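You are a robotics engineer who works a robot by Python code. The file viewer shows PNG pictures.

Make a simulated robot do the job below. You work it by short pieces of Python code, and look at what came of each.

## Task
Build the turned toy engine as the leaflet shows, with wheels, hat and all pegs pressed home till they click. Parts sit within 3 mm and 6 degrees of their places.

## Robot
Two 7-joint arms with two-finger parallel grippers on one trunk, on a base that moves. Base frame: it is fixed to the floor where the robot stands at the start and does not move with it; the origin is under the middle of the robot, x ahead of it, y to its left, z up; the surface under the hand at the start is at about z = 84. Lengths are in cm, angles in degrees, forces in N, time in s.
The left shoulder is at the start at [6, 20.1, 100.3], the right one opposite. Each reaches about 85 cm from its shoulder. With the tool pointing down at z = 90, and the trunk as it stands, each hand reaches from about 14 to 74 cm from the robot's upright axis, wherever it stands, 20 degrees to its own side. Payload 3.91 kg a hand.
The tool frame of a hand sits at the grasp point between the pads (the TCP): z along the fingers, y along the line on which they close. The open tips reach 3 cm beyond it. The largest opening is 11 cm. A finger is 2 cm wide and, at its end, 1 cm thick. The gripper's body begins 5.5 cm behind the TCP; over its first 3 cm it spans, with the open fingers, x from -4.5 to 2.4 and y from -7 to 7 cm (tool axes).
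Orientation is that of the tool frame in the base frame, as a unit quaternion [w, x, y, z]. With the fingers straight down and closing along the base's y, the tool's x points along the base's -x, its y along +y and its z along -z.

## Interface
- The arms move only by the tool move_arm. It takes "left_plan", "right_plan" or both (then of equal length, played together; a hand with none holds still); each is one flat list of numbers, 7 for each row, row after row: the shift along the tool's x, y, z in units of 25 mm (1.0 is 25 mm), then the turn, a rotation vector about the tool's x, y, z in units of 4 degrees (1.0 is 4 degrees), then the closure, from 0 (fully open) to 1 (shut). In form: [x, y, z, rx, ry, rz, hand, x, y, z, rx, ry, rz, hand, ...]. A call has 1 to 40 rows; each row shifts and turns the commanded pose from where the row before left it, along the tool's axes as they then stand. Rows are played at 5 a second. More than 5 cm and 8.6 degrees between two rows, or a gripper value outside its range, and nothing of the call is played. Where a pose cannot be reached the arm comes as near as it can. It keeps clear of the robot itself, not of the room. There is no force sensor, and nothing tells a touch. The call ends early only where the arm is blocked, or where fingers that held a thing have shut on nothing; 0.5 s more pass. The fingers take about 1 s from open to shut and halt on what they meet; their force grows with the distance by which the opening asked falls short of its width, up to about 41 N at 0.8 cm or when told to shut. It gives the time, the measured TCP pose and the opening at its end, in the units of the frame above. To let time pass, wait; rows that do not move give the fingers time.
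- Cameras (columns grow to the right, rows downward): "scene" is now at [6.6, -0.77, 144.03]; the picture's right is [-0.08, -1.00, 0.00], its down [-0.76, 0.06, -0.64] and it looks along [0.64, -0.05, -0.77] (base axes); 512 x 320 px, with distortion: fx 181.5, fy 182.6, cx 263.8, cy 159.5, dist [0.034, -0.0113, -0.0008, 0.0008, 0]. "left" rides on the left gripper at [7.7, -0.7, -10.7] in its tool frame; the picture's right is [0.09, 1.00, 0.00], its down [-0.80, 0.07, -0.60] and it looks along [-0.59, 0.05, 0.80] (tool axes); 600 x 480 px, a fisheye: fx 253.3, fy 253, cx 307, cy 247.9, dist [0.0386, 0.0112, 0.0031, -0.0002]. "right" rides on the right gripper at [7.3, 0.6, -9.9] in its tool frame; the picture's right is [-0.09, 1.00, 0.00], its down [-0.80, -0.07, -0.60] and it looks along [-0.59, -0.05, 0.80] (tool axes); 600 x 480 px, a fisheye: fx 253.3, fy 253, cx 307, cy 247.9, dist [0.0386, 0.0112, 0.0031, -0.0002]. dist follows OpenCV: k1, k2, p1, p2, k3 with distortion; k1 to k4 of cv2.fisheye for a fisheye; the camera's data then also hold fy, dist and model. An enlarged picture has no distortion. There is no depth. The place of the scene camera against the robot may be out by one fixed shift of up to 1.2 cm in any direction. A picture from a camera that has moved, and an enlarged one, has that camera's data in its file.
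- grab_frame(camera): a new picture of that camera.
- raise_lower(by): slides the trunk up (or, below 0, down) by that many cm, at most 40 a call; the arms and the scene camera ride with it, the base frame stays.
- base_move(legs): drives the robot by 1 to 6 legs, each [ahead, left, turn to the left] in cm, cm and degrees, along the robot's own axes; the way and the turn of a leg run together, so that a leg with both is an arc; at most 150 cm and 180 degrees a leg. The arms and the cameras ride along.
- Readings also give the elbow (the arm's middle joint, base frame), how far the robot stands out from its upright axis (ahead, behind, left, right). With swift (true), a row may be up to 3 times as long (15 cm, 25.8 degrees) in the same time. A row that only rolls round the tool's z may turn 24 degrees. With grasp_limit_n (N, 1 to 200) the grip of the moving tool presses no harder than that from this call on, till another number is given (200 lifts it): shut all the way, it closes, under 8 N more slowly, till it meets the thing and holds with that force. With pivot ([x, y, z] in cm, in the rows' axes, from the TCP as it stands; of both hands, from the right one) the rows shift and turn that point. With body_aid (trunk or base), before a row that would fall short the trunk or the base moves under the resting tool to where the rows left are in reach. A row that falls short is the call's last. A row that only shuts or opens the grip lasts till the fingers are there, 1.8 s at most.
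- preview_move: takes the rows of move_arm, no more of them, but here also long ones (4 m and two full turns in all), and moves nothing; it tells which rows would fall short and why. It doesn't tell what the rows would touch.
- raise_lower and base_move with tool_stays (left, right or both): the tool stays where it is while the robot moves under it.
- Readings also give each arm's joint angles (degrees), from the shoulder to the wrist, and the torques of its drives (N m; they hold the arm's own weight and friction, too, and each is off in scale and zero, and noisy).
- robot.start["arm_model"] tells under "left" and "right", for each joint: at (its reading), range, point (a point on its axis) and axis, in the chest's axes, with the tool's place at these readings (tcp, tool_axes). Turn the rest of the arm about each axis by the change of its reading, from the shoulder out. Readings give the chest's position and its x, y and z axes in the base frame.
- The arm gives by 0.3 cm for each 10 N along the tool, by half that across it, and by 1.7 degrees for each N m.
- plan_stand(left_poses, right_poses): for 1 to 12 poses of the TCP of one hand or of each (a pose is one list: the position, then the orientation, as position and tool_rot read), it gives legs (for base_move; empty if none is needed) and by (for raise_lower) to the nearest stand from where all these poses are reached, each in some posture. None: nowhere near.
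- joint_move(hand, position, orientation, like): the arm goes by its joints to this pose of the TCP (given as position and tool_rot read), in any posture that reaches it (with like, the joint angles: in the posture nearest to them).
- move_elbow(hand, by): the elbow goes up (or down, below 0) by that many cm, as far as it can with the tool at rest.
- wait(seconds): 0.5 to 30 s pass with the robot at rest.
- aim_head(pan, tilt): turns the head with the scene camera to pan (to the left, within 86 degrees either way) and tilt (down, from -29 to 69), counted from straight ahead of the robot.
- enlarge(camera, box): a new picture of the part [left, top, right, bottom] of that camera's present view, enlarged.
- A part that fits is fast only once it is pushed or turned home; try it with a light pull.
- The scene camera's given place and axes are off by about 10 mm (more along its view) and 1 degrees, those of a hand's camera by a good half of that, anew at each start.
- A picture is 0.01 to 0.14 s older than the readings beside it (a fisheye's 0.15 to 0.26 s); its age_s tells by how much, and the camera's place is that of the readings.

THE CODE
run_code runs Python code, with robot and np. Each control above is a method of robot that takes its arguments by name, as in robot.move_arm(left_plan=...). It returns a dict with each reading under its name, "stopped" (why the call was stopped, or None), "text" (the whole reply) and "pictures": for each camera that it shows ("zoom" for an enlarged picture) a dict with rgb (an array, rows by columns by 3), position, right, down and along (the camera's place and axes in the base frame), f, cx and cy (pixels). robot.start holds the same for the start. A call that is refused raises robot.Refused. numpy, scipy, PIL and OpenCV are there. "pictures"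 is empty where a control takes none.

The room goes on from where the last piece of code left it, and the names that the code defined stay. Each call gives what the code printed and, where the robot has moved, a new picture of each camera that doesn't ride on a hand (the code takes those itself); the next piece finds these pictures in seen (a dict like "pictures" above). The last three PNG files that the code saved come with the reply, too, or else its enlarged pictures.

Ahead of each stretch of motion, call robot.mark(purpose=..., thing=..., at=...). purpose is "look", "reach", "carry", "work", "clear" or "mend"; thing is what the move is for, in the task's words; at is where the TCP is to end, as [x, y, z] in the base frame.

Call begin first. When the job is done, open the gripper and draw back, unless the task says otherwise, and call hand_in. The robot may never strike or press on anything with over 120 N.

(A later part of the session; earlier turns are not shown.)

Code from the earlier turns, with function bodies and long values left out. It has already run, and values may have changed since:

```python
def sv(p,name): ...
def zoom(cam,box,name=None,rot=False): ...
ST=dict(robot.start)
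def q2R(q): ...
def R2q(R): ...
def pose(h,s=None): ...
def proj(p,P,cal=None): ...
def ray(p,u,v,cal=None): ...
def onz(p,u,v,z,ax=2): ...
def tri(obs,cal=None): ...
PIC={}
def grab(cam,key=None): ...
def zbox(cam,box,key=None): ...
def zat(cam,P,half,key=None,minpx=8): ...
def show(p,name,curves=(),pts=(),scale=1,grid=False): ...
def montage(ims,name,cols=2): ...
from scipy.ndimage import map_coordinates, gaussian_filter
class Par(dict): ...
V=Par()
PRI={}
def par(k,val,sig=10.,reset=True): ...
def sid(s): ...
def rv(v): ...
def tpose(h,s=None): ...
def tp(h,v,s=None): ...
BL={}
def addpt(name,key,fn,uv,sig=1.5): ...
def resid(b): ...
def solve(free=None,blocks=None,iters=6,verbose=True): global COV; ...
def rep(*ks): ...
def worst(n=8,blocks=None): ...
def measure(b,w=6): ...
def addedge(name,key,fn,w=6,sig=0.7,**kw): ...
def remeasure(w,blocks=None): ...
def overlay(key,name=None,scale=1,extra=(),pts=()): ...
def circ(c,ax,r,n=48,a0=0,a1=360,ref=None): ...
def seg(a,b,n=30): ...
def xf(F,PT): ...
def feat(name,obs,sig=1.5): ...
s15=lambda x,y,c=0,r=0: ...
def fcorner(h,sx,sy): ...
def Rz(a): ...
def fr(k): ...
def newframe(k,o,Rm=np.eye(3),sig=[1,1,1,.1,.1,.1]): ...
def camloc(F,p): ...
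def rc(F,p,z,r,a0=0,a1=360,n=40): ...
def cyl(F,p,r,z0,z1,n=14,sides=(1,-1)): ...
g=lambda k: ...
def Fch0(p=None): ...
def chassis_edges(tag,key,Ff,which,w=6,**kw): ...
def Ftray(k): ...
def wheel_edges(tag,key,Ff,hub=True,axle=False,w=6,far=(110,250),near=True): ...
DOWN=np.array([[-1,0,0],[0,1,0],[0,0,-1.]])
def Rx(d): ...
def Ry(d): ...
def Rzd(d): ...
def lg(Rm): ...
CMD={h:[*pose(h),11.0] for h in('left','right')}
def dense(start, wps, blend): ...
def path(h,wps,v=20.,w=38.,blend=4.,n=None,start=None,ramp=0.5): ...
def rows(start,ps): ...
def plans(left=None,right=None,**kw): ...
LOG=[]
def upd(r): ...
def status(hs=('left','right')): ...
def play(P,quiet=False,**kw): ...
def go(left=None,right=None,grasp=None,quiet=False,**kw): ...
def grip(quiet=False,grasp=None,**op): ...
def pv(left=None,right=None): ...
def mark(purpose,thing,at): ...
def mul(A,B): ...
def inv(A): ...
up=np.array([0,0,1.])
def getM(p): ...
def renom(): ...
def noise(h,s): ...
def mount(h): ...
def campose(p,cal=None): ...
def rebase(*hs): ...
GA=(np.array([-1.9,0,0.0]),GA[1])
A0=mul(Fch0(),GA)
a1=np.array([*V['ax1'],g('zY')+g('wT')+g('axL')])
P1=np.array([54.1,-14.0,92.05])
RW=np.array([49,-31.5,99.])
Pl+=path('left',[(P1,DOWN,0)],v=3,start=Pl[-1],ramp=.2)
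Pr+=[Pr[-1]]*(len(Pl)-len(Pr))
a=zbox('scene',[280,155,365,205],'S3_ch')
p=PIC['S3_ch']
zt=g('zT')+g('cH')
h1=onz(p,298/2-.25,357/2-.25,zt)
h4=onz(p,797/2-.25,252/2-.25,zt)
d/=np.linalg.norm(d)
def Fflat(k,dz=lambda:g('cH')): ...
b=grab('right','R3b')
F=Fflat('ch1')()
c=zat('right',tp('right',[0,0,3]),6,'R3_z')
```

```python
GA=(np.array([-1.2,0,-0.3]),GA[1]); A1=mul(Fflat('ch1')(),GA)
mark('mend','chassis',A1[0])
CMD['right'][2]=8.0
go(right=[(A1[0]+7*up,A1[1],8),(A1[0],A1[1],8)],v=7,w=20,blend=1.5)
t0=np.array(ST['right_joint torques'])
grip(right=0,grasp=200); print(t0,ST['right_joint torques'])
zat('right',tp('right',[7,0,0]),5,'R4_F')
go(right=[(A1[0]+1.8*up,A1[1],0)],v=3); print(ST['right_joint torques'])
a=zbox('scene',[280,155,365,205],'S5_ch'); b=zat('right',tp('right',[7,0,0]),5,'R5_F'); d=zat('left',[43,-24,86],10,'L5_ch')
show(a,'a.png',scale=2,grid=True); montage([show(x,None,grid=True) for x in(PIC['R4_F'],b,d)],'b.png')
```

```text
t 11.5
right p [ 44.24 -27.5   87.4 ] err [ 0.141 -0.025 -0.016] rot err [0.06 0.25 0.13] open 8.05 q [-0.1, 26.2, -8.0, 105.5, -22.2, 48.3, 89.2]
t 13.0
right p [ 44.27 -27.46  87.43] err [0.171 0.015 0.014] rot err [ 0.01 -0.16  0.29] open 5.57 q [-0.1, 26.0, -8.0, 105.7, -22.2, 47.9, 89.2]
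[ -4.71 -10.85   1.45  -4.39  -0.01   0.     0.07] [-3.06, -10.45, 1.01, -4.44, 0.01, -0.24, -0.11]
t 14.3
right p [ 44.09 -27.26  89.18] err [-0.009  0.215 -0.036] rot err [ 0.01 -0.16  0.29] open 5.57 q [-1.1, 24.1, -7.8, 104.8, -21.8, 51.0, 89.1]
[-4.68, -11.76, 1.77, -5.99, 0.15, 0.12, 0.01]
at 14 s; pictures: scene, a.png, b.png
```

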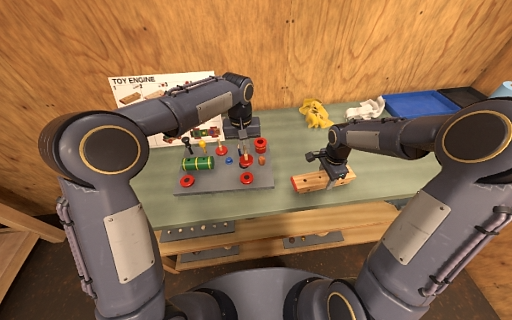

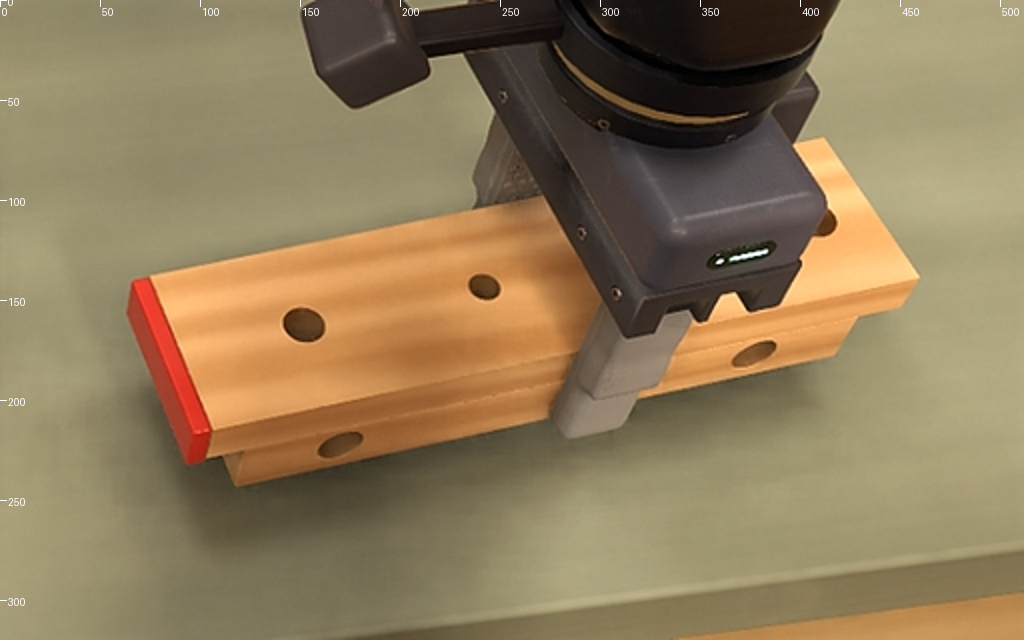

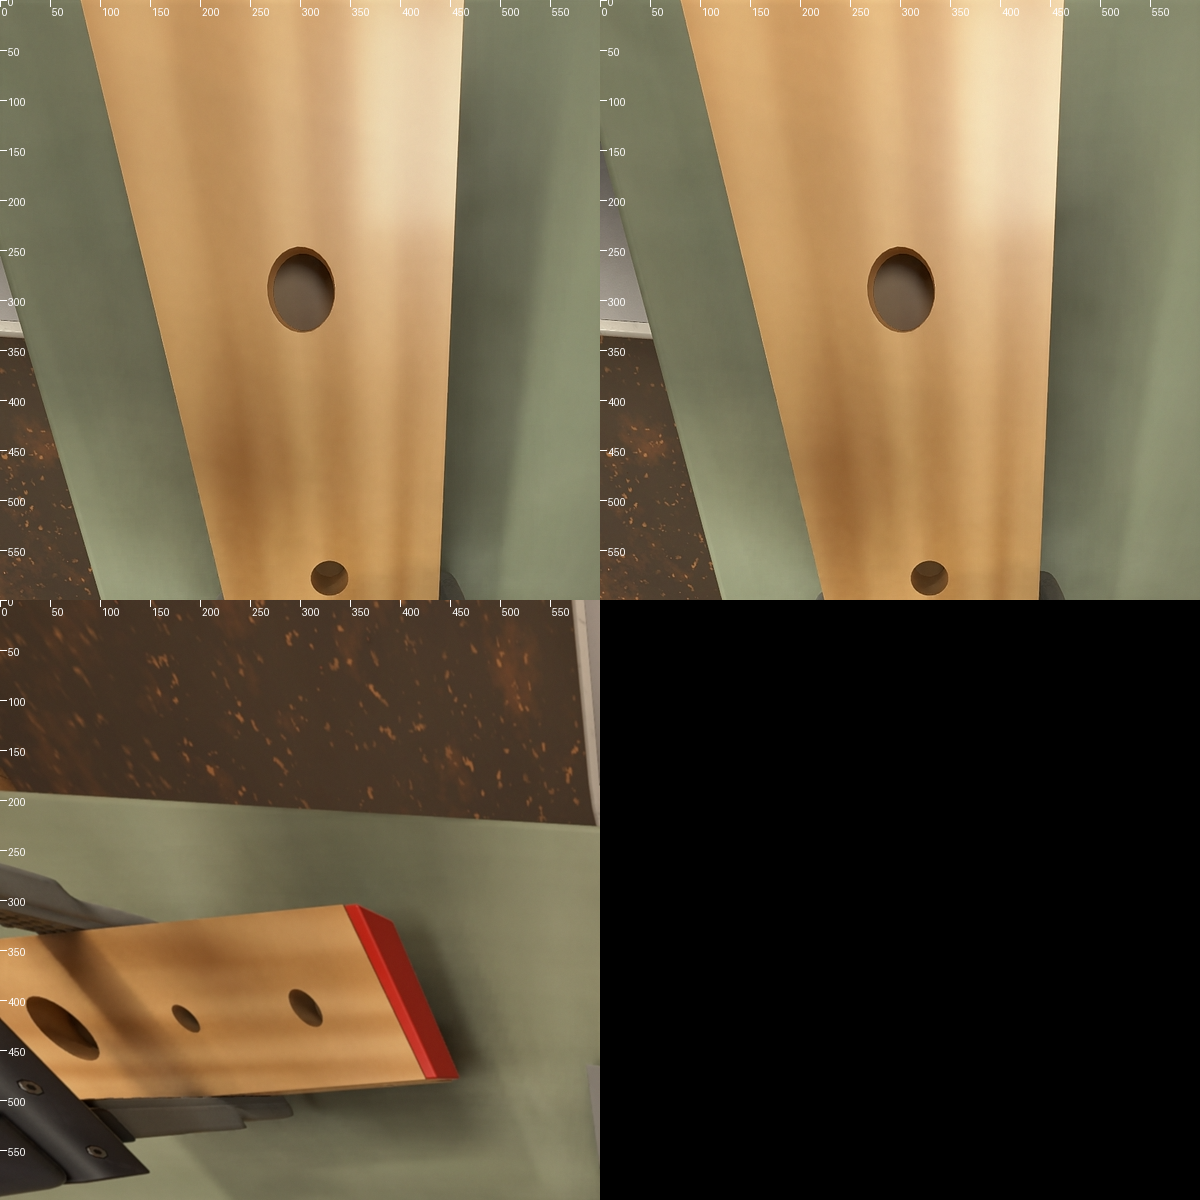

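```python
def play(P,quiet=False,**kw):
    n=max(len(p) for p in P.values()); P={h:p+[p[-1]]*(n-len(p)) for h,p in P.items()}
    r=robot.move_arm(**{h+'_plan':rows(CMD[h],ps) for h,ps in P.items()},**kw); upd(r)
    for h,ps in P.items(): CMD[h]=list(ps[-1])
    if r['stopped']:
        print('STOPPED',r['stopped'],r['text'][-200:])
        for h in P: CMD[h][0],CMD[h][1]=pose(h)
    if not quiet: print('t',ST['clock']); status(P.keys())
    if r['stopped']: raise RuntimeError('stopped')
    return r
def chain(h,*segs,start=None):
    out=[]
    for wps,kw in segs: out+=path(h,wps,start=out[-1] if out else start,**kw)
    return out
RW=np.array([51,-31.5,90.5])
mark('carry','first axle wheel',P1)
Pl=chain('left',([(P1+8.5*up,DOWN,0),(P1+1.2*up,DOWN,0)],dict(v=12,blend=5)),([(P1,DOWN,0)],dict(v=3,ramp=.2)))
Pr=path('right',[(RW,DOWN,0)],w=30,ramp=.7); print(len(Pl),len(Pr))
play({'left':Pl,'right':Pr})
a=zat('left',P1-5*up,4,'L6_ax1'); b=grab('left','L6'); c=grab('right','R6'); d=zat('right',P1-6*up,3.2,'R6_ax1')
montage([show(x,None,grid=True) for x in(a,b,c,d)],'a.png'); print(ST['left_joint torques'])
```

```text
15 18
t 19.0
left p [ 54.15 -14.23  92.23] err [ 0.05 -0.23  0.18] rot err [-0.11 -0.11  0.  ] open 0.73 q [-36.4, 68.2, 2.1, 45.1, -18.1, 79.5, 42.8]
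right p [ 51.01 -31.32  90.4 ] err [ 0.01  0.18 -0.1 ] rot err [-0.    0.23 -0.23] open 5.57 q [15.1, 32.2, 9.6, 86.4, -28.6, 62.4, 6.8]
[-4.93, -17.13, 1.02, -4.4, -0.06, -0.06, 0.01]
at 19 s; pictures: scene, a.png
```

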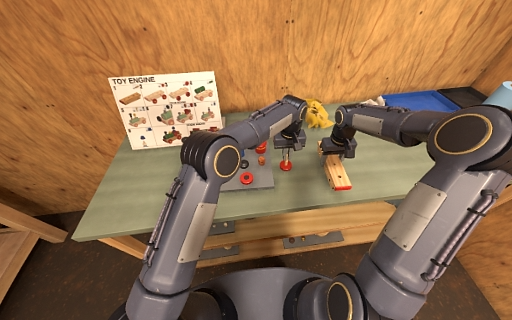

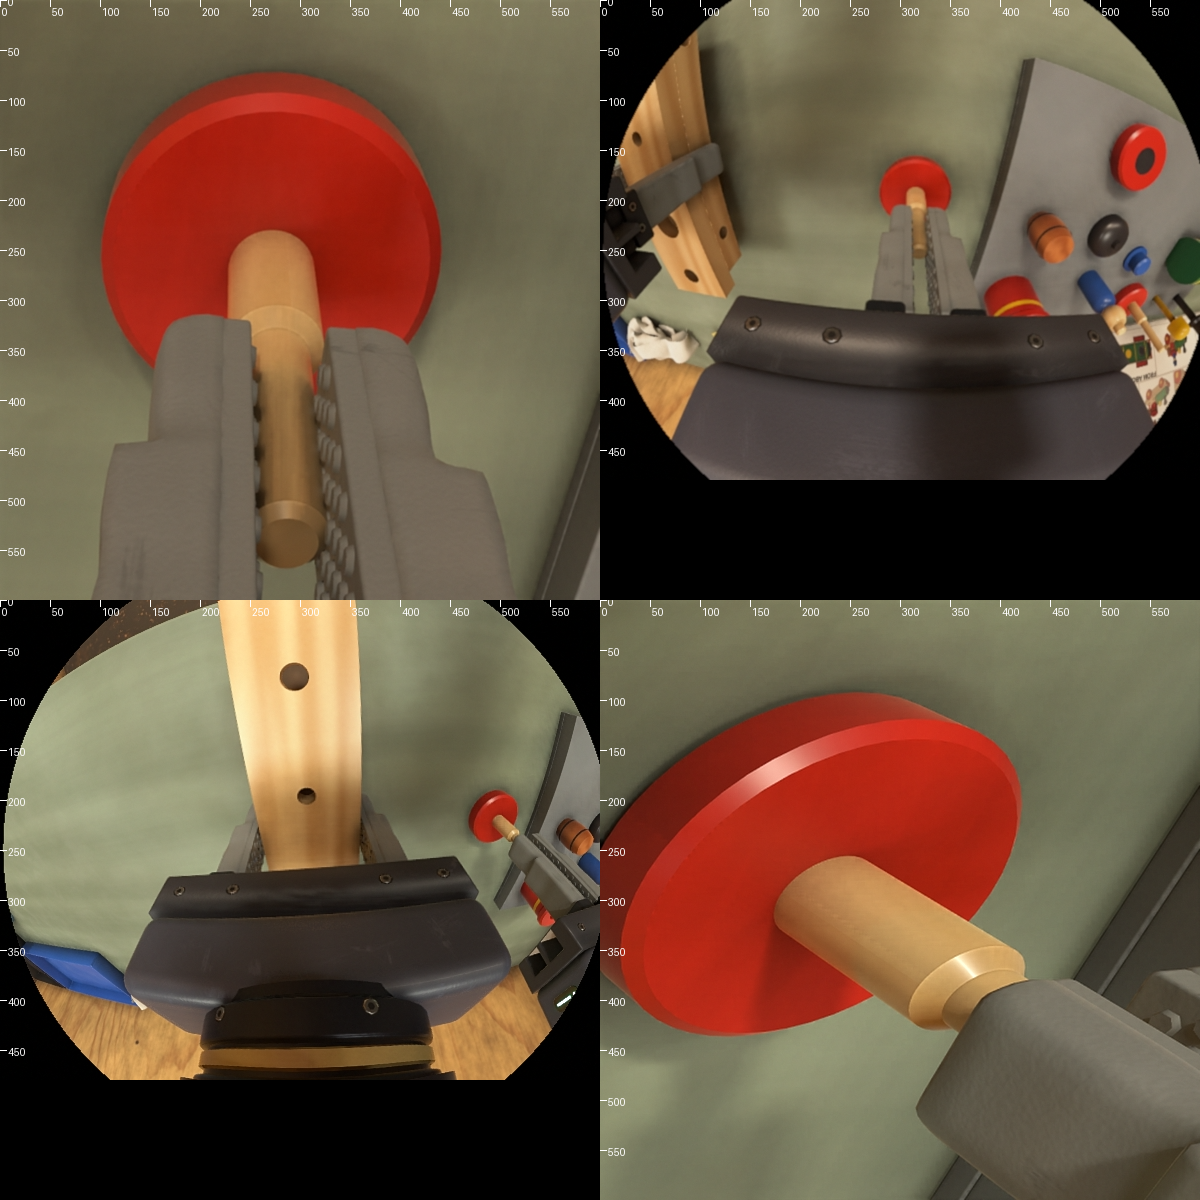

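```python
ims=[zat('left',P,hf,'L6_'+n) for n,P,hf in(('door',[55.1,3.5,86.5],2.6),('barrel',[55,-4,87.5],2.6),('driver',[60.6,4.5,89],3.5),('hat',[57.6,9.8,86.5],2),('w1',[*V['w1'],86.5],3),('ax2',[*V['ax2'],89],4))]
montage([show(x,None,grid=True) for x in ims],'a.png',3)
show(zbox('scene',[100,68,235,152]),'b.png',scale=2)
mark('clear','first axle wheel',P1+6*up)
grip(left=3.2,quiet=True)
zat('left',P1-5*up,4.2,'L7_ax1'); zat('right',P1-5.5*up,4.2,'R7_ax1'); zat('left',[*V['w1'],86.5],3,'L7_w1'); zat('scene',P1-5*up,5,'S7_ax1'); zat('scene',[*V['w1'],86.5],4,'S7_w1')
a2=np.array([*V['ax2'],g('zY')+g('wT')+g('axL')])
mark('reach','second axle wheel',a2)
go(left=[([P1[0],P1[1],99.5],DOWN,3.2),(a2+5.5*up,DOWN,3.2),(a2+4.2*up,DOWN,3.2)],blend=[3.5,2])
a=zat('left',a2-4*up,4.5,'L8_ax2'); d=grab('left','L8'); b=zat('left',[*V['w1'],86.5],3.6,'L8_w1'); c=zat('left',[*V['w2'],86.5],3.6,'L8_w2')
montage([show(x,None,grid=True,pts=[a2,[*V['w1'],g('zY')+g('wT')],[*V['w2'],g('zY')+g('wT')]]) for x in(a,b,c,d)],'c.png')
```

```text
t 23.1
left p [63.4  13.37 98.22] err [-0.061  0.069  0.01 ] rot err [-0.11  0.    0.  ] open 3.15 q [-12.8, 54.6, -0.8, 43.5, -18.8, 86.3, 14.3]
at 23 s; pictures: scene, a.png, b.png, c.png
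```

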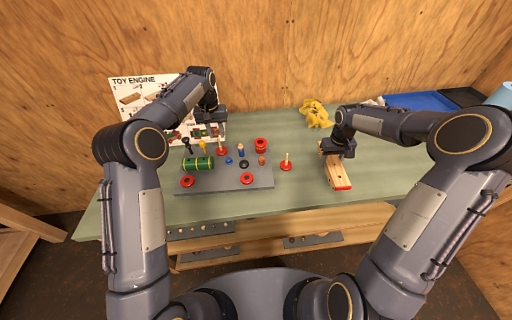

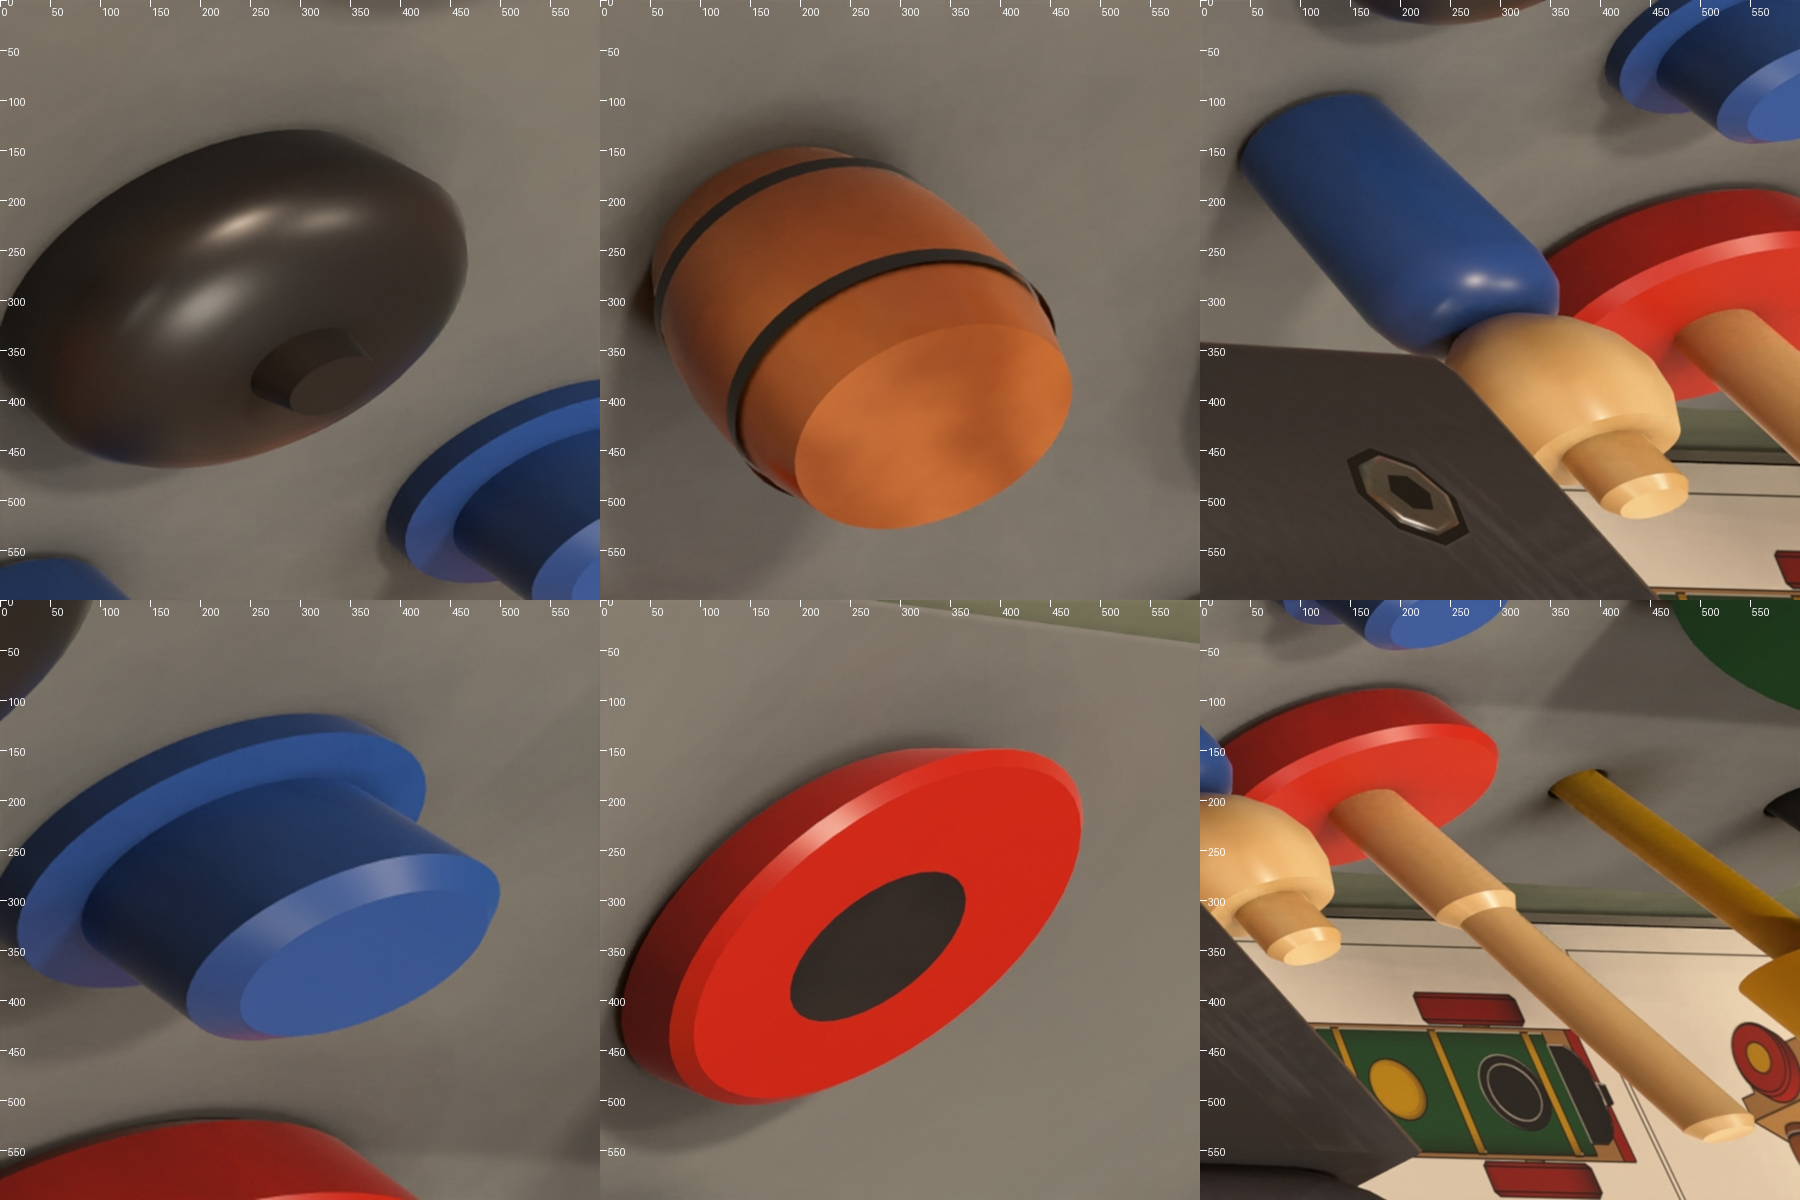

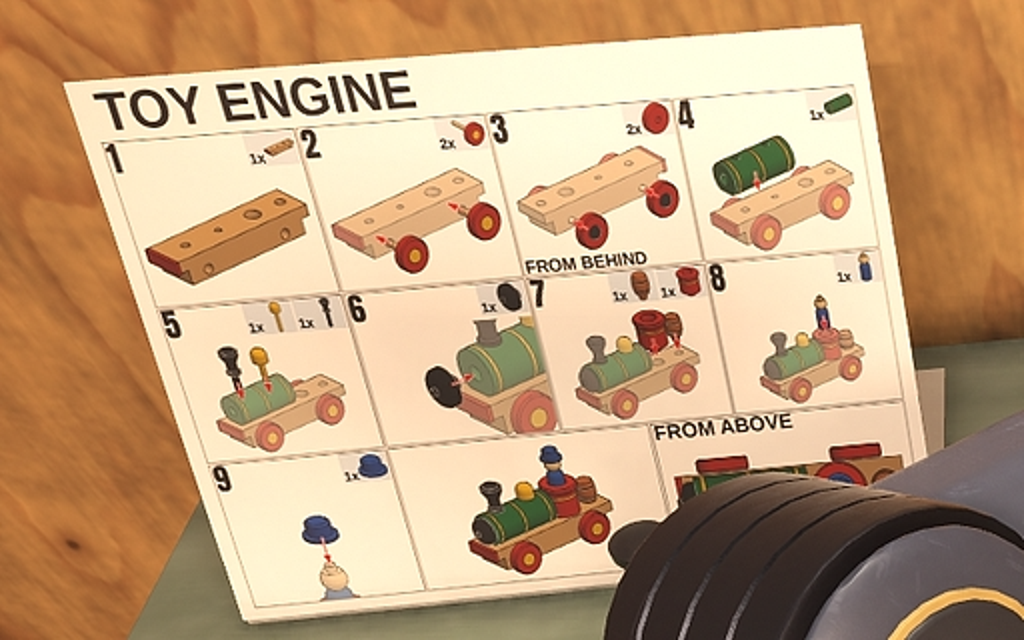

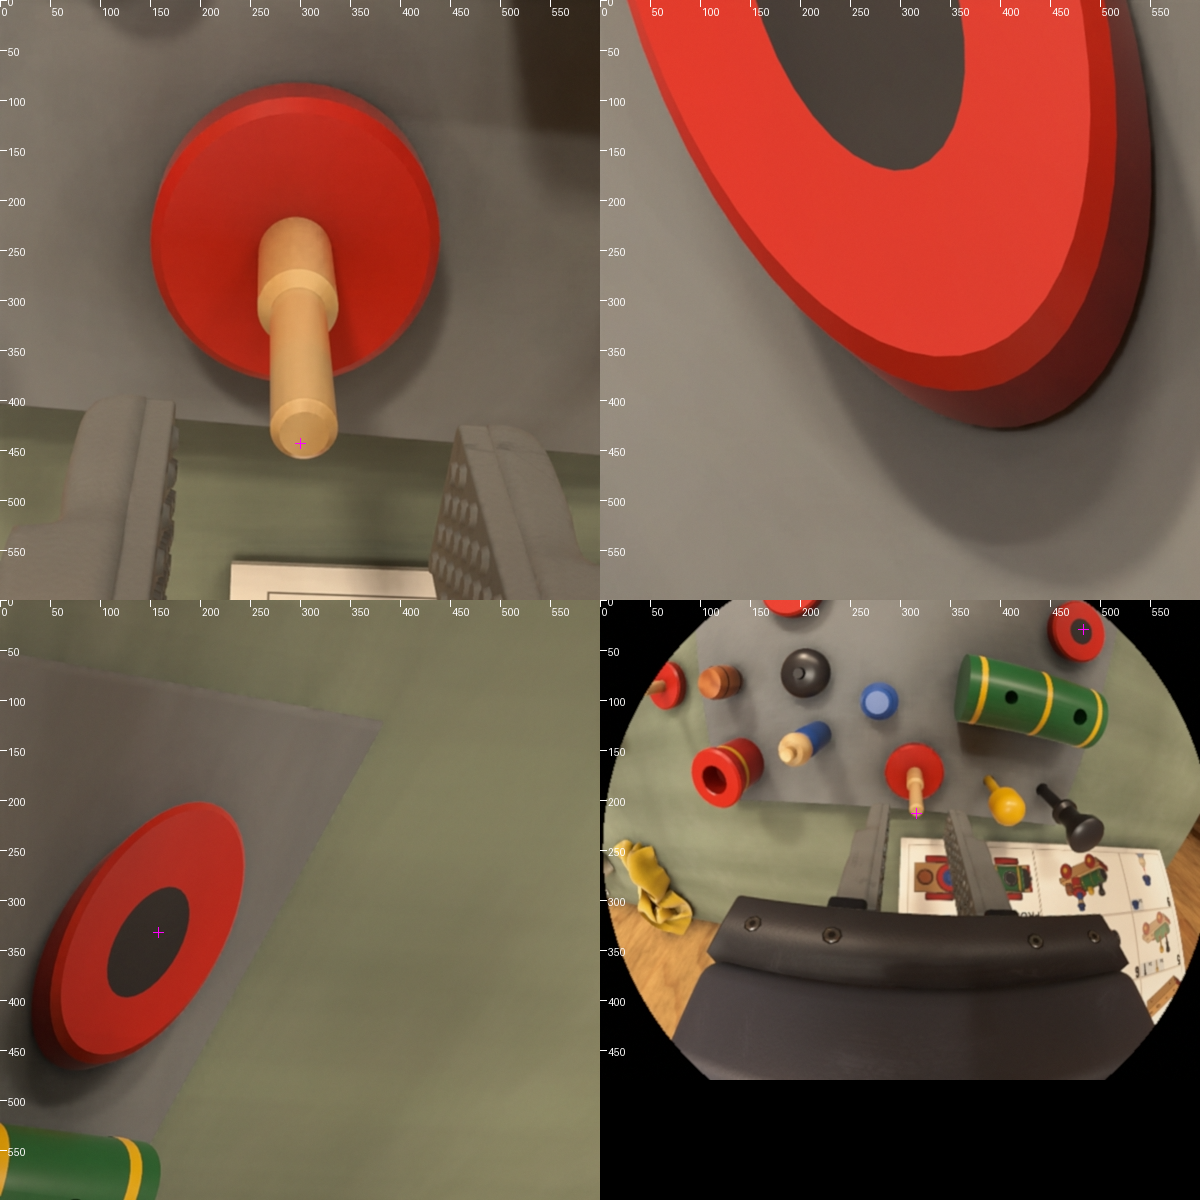

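```python
def measure(b,w=6,shift=(0,0)):
    p=PIC[b['key']]
    if '_g' not in p: p['_g']=gaussian_filter(np.asarray(p['rgb']).astype(np.float32),(0.8,0.8,0))
    P,T=b['fn'](p); uv=proj(p,P); t=proj(p,P+T*1e-3)-uv; t/=np.linalg.norm(t,axis=1)[:,None]+1e-12; nn=np.stack([-t[:,1],t[:,0]],1); uv=uv+np.array(shift)
    s=np.arange(-w-1,w+1.01,0.5); prof=0
    for a in(-1.5,0,1.5):
        Q=uv[:,None]+s[None,:,None]*nn[:,None]+a*t[:,None]
        prof=prof+np.stack([map_coordinates(p['_g'][...,c],[Q[...,1],Q[...,0]],order=1,mode='nearest') for c in range(3)],-1)/3
    G=np.linalg.norm(prof[:,2:]-prof[:,:-2],axis=2); ss=s[1:-1]
    i=np.argmax(G*np.exp(-0.5*(ss/(w*1.0))**2),1); ok=(i>0)&(i<len(ss)-1); i=np.clip(i,1,len(ss)-2); r=np.arange(len(i))
    for _ in range(3): i=np.clip(i+(G[r,i+1]>G[r,i]).astype(int)-(G[r,i-1]>G[r,i]).astype(int),1,len(ss)-2)
    a,bb,c=G[r,i-1],G[r,i],G[r,i+1]; ok&=(bb>=a)&(bb>=c); off=ss[i]+0.5*np.clip(0.5*(a-c)/(a-2*bb+c-1e-9),-1,1)
    H,W=p['rgb'].shape[:2]
    ok&=(bb>b.get('thr',6))&(uv[:,0]>w)&(uv[:,0]<W-w-1)&(uv[:,1]>w)&(uv[:,1]<H-w-1)
    if b.get('mask') is not None: ok&=b['mask'](uv)
    if b.get('occ',True): ok&=~hidden(p,P)
    b['uv']=uv+off[:,None]*nn; b['n']=nn; b['m']=ok
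def boxhit(o,P,F,lo,hi):
    a=(o-F[0])@F[1]; d=(P-F[0])@F[1]-a; d=np.where(np.abs(d)<1e-9,1e-9,d)
    t1=(np.array(lo)-a)/d; t2=(np.array(hi)-a)/d
    tn=np.minimum(t1,t2).max(1); tf=np.maximum(t1,t2).min(1)
    return (tn<tf)&(tf>0)&(tn<0.999)
def hidden(p,P):
    o=campose(p)[0]; m=np.zeros(len(P),bool)
    for h in('left','right'):
        F=tpose(h,p['st']); w=p['st'][h+'_opening']/2; e=0.06 if h==p['cam'] else 0.25
        Bx=[([-2.5-e,-5.5-e,-12],[2.5+e,5.5+e,-5.4+e])]
        for s in(1,-1):
            for z0,z1,t in((0.5,3.1+e,1.15),(-6,1.2,1.65)):
                y=sorted([s*(w+.1-e),s*(w+t+e)]); Bx.append(([-1-e,y[0],z0],[1+e,y[1],z1]))
        if h!=p['cam']:
            c=mount(h)[0]; Bx+=[(c-2.3,c+2.3),([-4,-4,-24],[4,4,-11]),([0,-1.2,-13.5],[8,1.2,-10.5])]
        for lo,hi in Bx: m|=boxhit(o,P,F,lo,hi)
    for F,lo,hi in p.get('occl',[]): m|=boxhit(o,P,F,lo,hi)
    return m
def shiftsearch(bs,rng=25):
    p=PIC[bs[0]['key']]; im=gaussian_filter(np.asarray(p['rgb']).astype(np.float32),(1.5,1.5,0)); gy,gx=np.gradient(im,axis=(0,1))
    U=[];N=[]
    for b in bs:
        P,T=b['fn'](p); uv=proj(p,P); t=proj(p,P+T*1e-3)-uv; t/=np.linalg.norm(t,axis=1)[:,None]+1e-12; m=~hidden(p,P)
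        if b.get('mask') is not None: m&=b['mask'](uv)
        U.append(uv[m]);N.append(np.stack([-t[m,1],t[m,0]],1))
    U=np.vstack(U);N=np.vstack(N);H,W=im.shape[:2];best=(-1,(0,0))
    for dx in range(-rng,rng+1):
        for dy in range(-rng,rng+1):
            x=np.round(U[:,0]+dx).astype(int);y=np.round(U[:,1]+dy).astype(int);m=(x>=0)&(x<W)&(y>=0)&(y<H)
            s=np.minimum(np.linalg.norm(gx[y[m],x[m]]*N[m,:1]+gy[y[m],x[m]]*N[m,1:],axis=1),14).sum()
            if s>best[0]: best=(s,(dx,dy))
    return best[1]
def lock(sel,free,rng=25,ws=(5,3),ctx=None,v=True):
    gr={}
    for k,b in BL.items():
        if sel(k) and b['kind']=='edge': gr.setdefault((k[0].split('_')[0],k[1]),[]).append(b)
    o=[]
    for k,bs in gr.items():
        s=shiftsearch(bs,rng if PIC[k[1]]['cam']!='scene' else max(4,rng//2)) if rng else (0,0); o.append((k,s))
        for b in bs: measure(b,6,s)
    if v: print(o)
    for w in ws: solve(free,ctx or sel,verbose=False); remeasure(w,sel)
    solve(free,ctx or sel,verbose=v)
    if v: worst(4,sel)
def keys(*pre): return lambda k:any(k[1]==x or k[1].startswith(x+'_') for x in pre)
def names(*ns): return lambda n:n in ns or n.startswith('n_')
def Ftab(k): return lambda p=None:(np.array([V[k][0],V[k][1],g('zT')]),np.eye(3))
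renom()
par('axA',[54.2,-14.1],1)
for k in('L7_ax1','R7_ax1','S7_ax1'): wheel_edges('axA_',k,Ftab('axA'),hub=False,axle=True)
for k in('L7_w1','S7_w1','L6_w1'): wheel_edges('w1_',k,Ftray('w1'))
wheel_edges('w2_','L8_w2',Ftray('w2'))
for k in('L8_ax2','L6_ax2'): wheel_edges('ax2_',k,Ftray('ax2'),hub=False,axle=True)
lock(keys('L6','L7','R7','S7','L8'),names('axA')); rep('axA',*[k for k in COV if k.startswith('n_')])
ims=[zat('left',P,hf,'L8_'+n) for n,P,hf in(('door',[55.1,3.5,86.5],2.8),('barrel',[55,-4,87.5],2.6),('driver',[60.6,4.5,89],3.5),('hat',[57.6,9.8,86.5],2.3),('cab',[62.9,-4,88.5],4.2),('dome',[63.5,20.3,89.5],3.5),('chim',[63.7,26.3,91],4.2),('boiler',[56,22.5,88],6.2),('axA',[*V['axA'],86],3))]
montage([show(x,None,grid=True) for x in ims],'a.png',3)
montage([overlay(k) for k in('L7_ax1','R7_ax1','S7_ax1','L8_ax2')],'b.png')
```

```text
[(('axA', 'L7_ax1'), (6, 2)), (('axA', 'R7_ax1'), (0, 0)), (('axA', 'S7_ax1'), (1, 1)), (('w1', 'L7_w1'), (8, 4)), (('w1', 'S7_w1'), (1, 0)), (('w1', 'L6_w1'), (-16, 7)), (('w2', 'L8_w2'), (-15, 16)), (('ax2', 'L8_ax2'), (3, -1)), (('ax2', 'L6_ax2'), (-13, 2))]
rms 0.69 n 32 it 3
[(1.67, ('ax2_axt', 'L6_ax2')), (1.54, ('axA_axt', 'R7_ax1')), (1.13, ('axA_ax', 'L7_ax1')), (0.87, ('ax2_far', 'L6_ax2'))]
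axA [ 54.181 -14.119] +- [0.016 0.01 ]
n_left_19.00 [-0.09   0.129  0.042  0.    -0.     0.002] +- [0.01  0.01  0.019 0.001 0.001 0.   ]
n_left_20.50 [-0.005 -0.113 -0.058  0.001  0.001  0.001] +- [0.016 0.011 0.011 0.    0.001 0.001]
n_left_23.10 [-0.018 -0.061  0.365 -0.     0.004  0.001] +- [0.013 0.005 0.014 0.001 0.001 0.   ]
n_right_20.50 [-0.005 -0.018  0.03  -0.     0.     0.   ] +- [0.024 0.02  0.023 0.001 0.001 0.001]
n_scene_20.50 [-0.042  0.006  0.07   0.     0.    -0.   ] +- [0.041 0.043 0.039 0.001 0.001 0.001]
at 23 s; pictures: a.png, b.png
```

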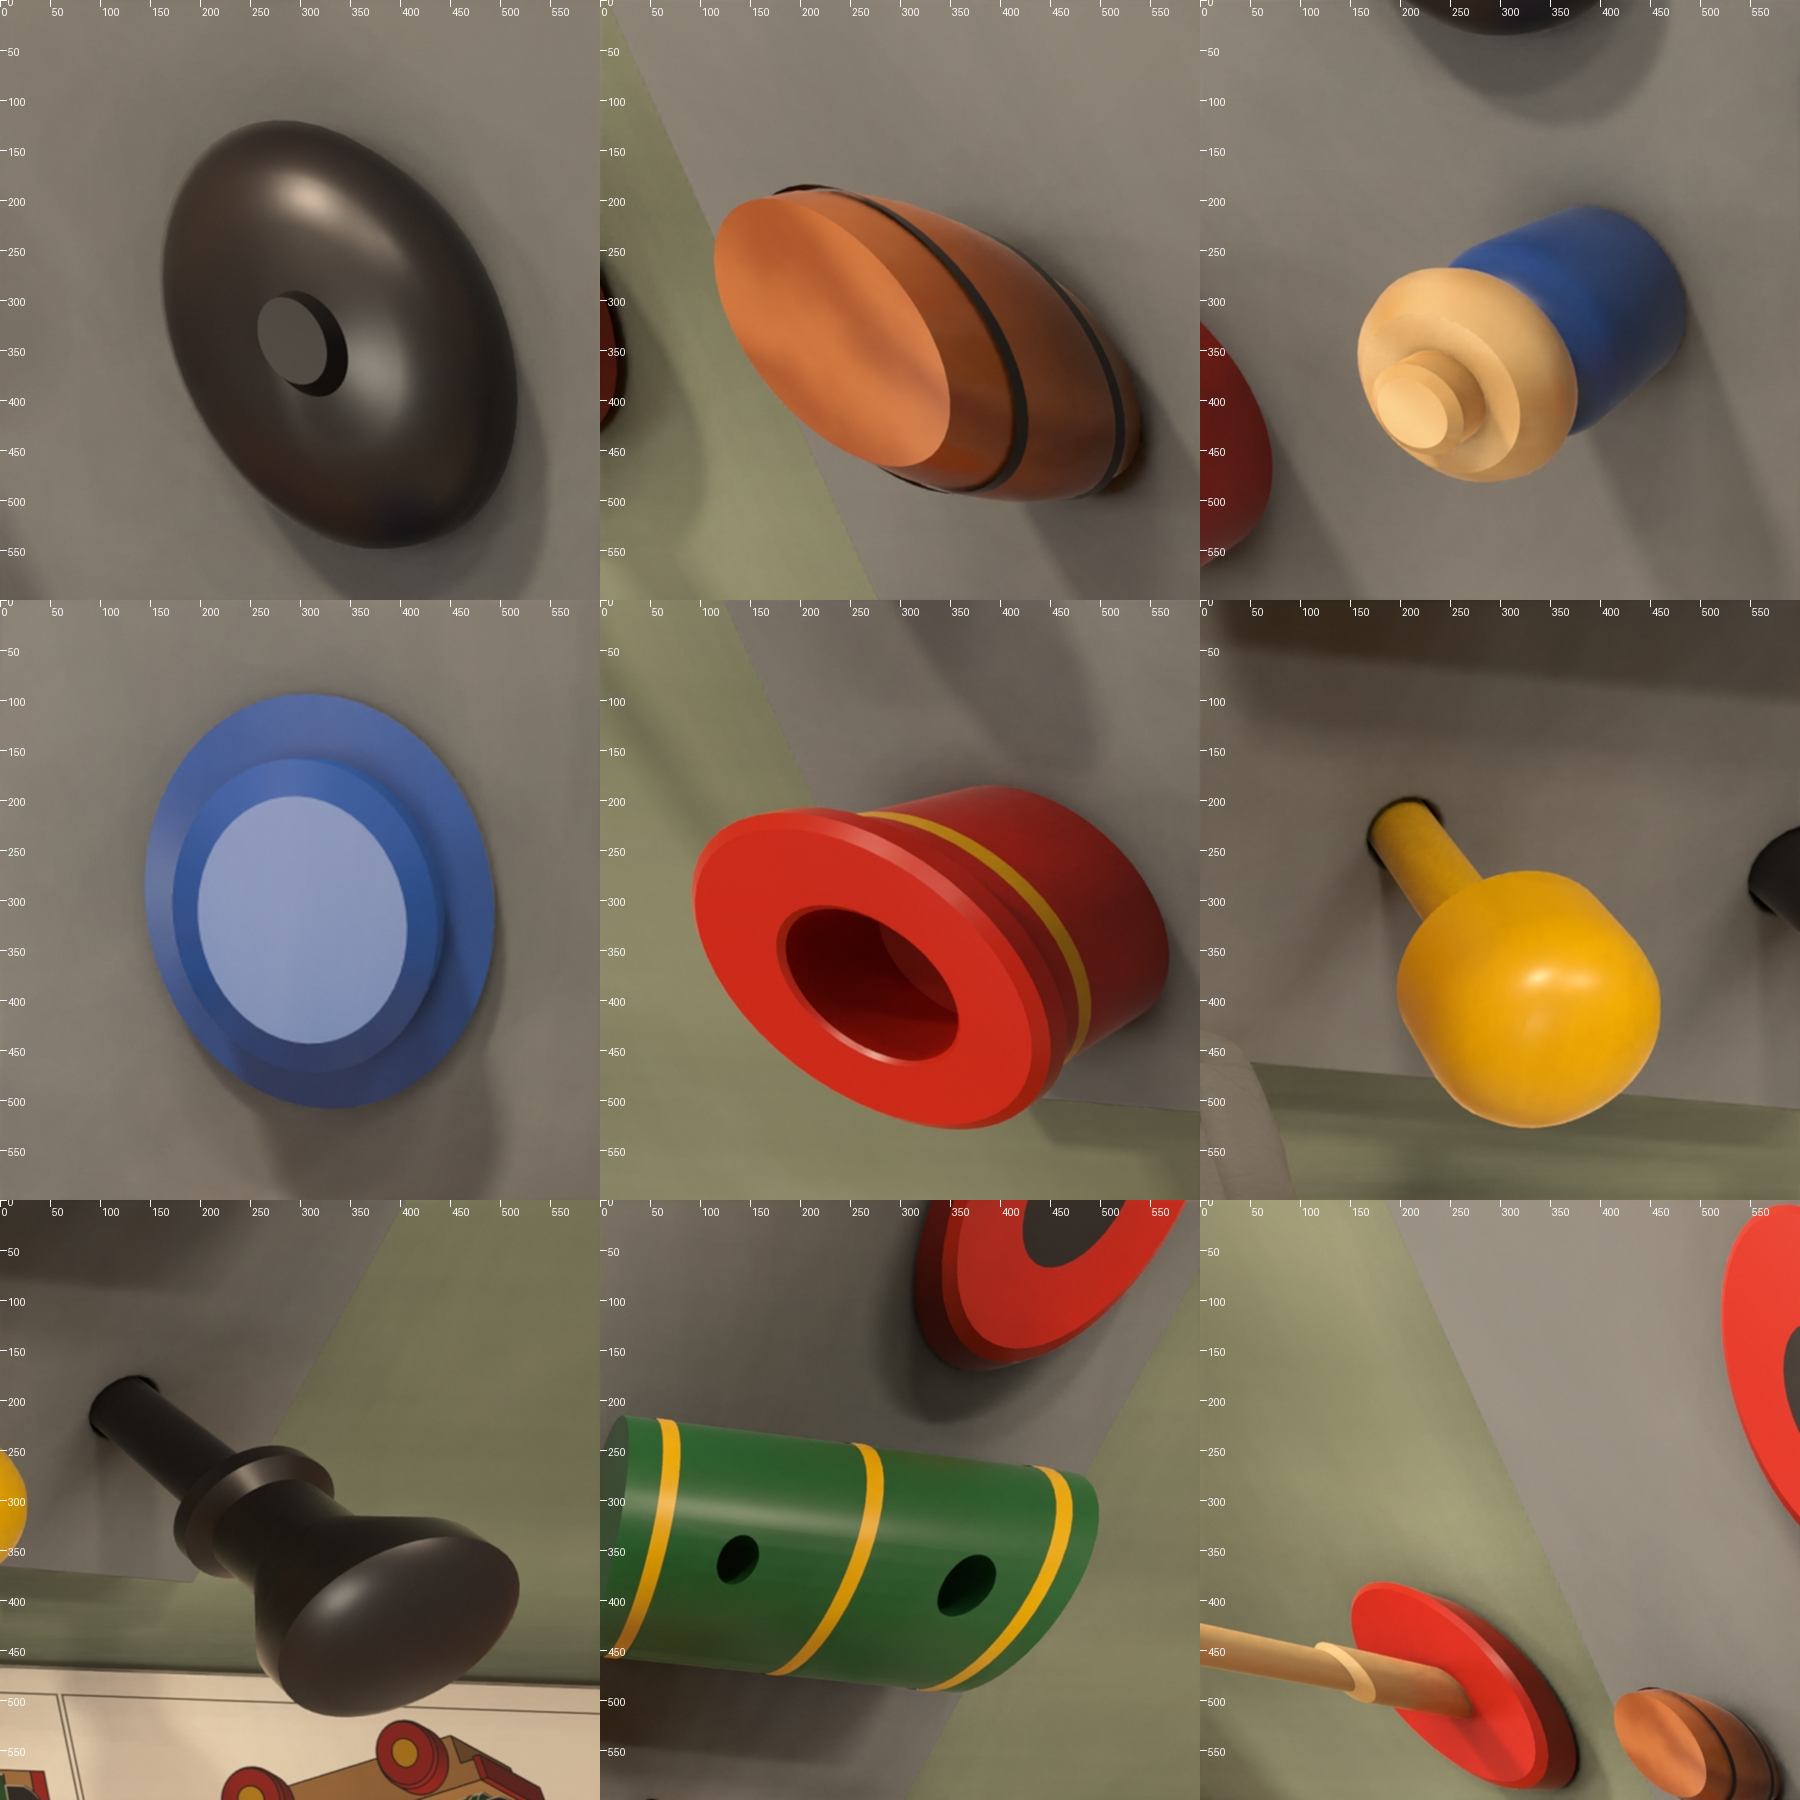

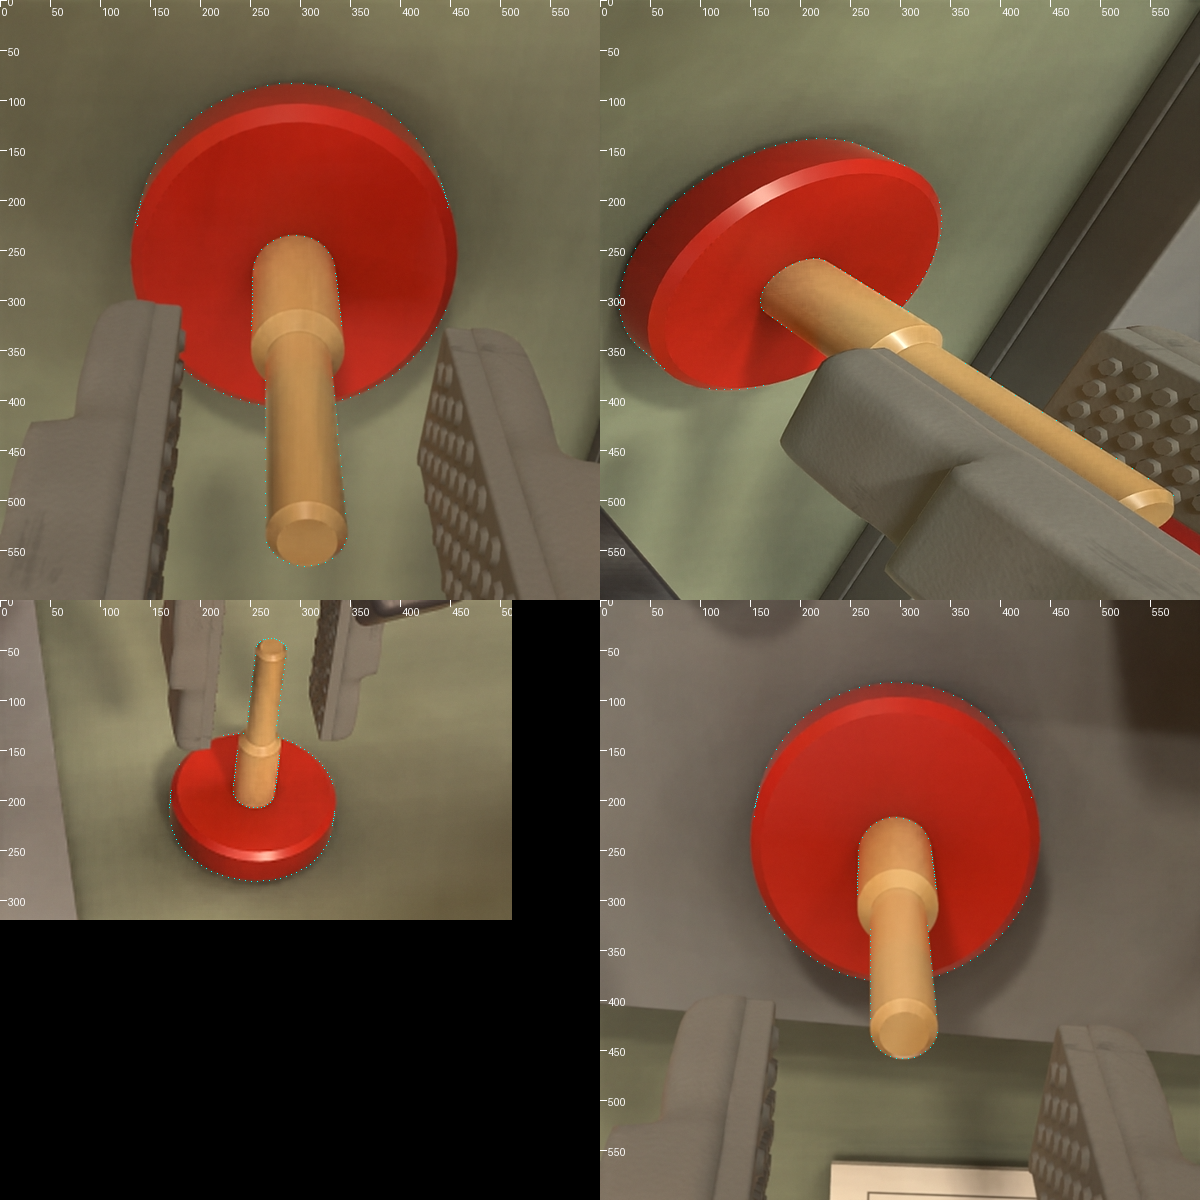

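```python
LOOSE={'n_left_23.10'}
_renom=renom
def renom():
    _renom()
    for k in LOOSE: PRI[k]=(PRI[k][0],np.array([.1,.1,.5,.003,.003,.003]))
def go(left=None,right=None,grasp=None,quiet=False,settle=0,**kw):
    P=plans(left,right,**kw); P={h:p+[p[-1]]*settle for h,p in P.items()}
    return play(P,quiet,**({'grasp_limit_n':grasp} if grasp else {}))
a2c=a2+[.06,0,0]
go(left=[(a2c,DOWN,2.6)],v=10,quiet=True); grip(left=0)
P2=np.array([V['axA'][0]-2*g('aX'),V['axA'][1],92.15])
mark('carry','second axle wheel',P2)
go(left=[(a2c+9.5*up,DOWN,0),(P2+9*up,DOWN,0),(P2+.8*up,DOWN,0)],v=17,blend=[3,6],settle=2)
zat('left',P2-4.5*up,4,'L9_ax2'); zat('right',P2-5*up,4.4,'R9_ax2'); zat('scene',P2-5*up,5,'S9_ax2'); zat('left',[*V['w1'],86.5],3.3,'L9_w1')
zat('left',[*V['axA'],87],4,'L9_axA'); zat('right',[*V['axA'],87],4.5,'R9_axA'); zat('scene',[*V['axA'],87],5,'S9_axA'); zat('right',[*V['w1'],86.5],2.8,'R9_w1')
montage([show(PIC[k],None,grid=True) for k in PIC if k[1:3]=='9_'],'a.png',4)
```

```text
t 25.3
left p [63.56 13.3  94.04] err [ 0.039 -0.001  0.03 ] rot err [ 0.   -0.23  0.11] open 0.79 q [-10.9, 55.8, 0.9, 48.7, -20.8, 79.9, 16.0]
t 29.5
left p [ 40.51 -14.12  92.88] err [-0.073 -0.001 -0.07 ] rot err [-0.23 -0.23  0.11] open 0.79 q [-44.8, 51.2, 3.4, 79.6, -17.8, 65.0, 57.1]
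Traceback (most recent call last):
  File "code25", line 16, in <module>
    zat('left',[*V['axA'],87],4,'L9_axA'); zat('right',[*V['axA'],87],4.5,'R9_axA'); zat('scene',[*V['axA'],87],5,'S9_axA'); zat('right',[*V['w1'],86.5],2.8,'R9_w1')
                                                                                                                             ~~~^^^^^^^^^^^^^^^^^^^^^^^^^^^^^^^^^^^^^
  File "code8", line 66, in zat
    return zbox(cam,[max(0,uv[0]-w),max(0,uv[1]-h),min(W,uv[0]+w),min(H,uv[1]+h)],key)
  File "code8", line 56, in zbox
    p=dict(robot.enlarge(camera=cam,box=[int(round(b)) for b in box])['pictures']['zoom']); p['cam']=cam; p['st']={k:v for k,v in ST.items() if k not in('pictures','text')}
           ~~~~~~~~~~~~~^^^^^^^^^^^^^^^^^^^^^^^^^^^^^^^^^^^^^^^^^^^^^
Refused: 604 is not a number from 0 to 600
at 30 s; pictures: scene, 210_zoom.png, 212_zoom.png, 214_zoom.png
```

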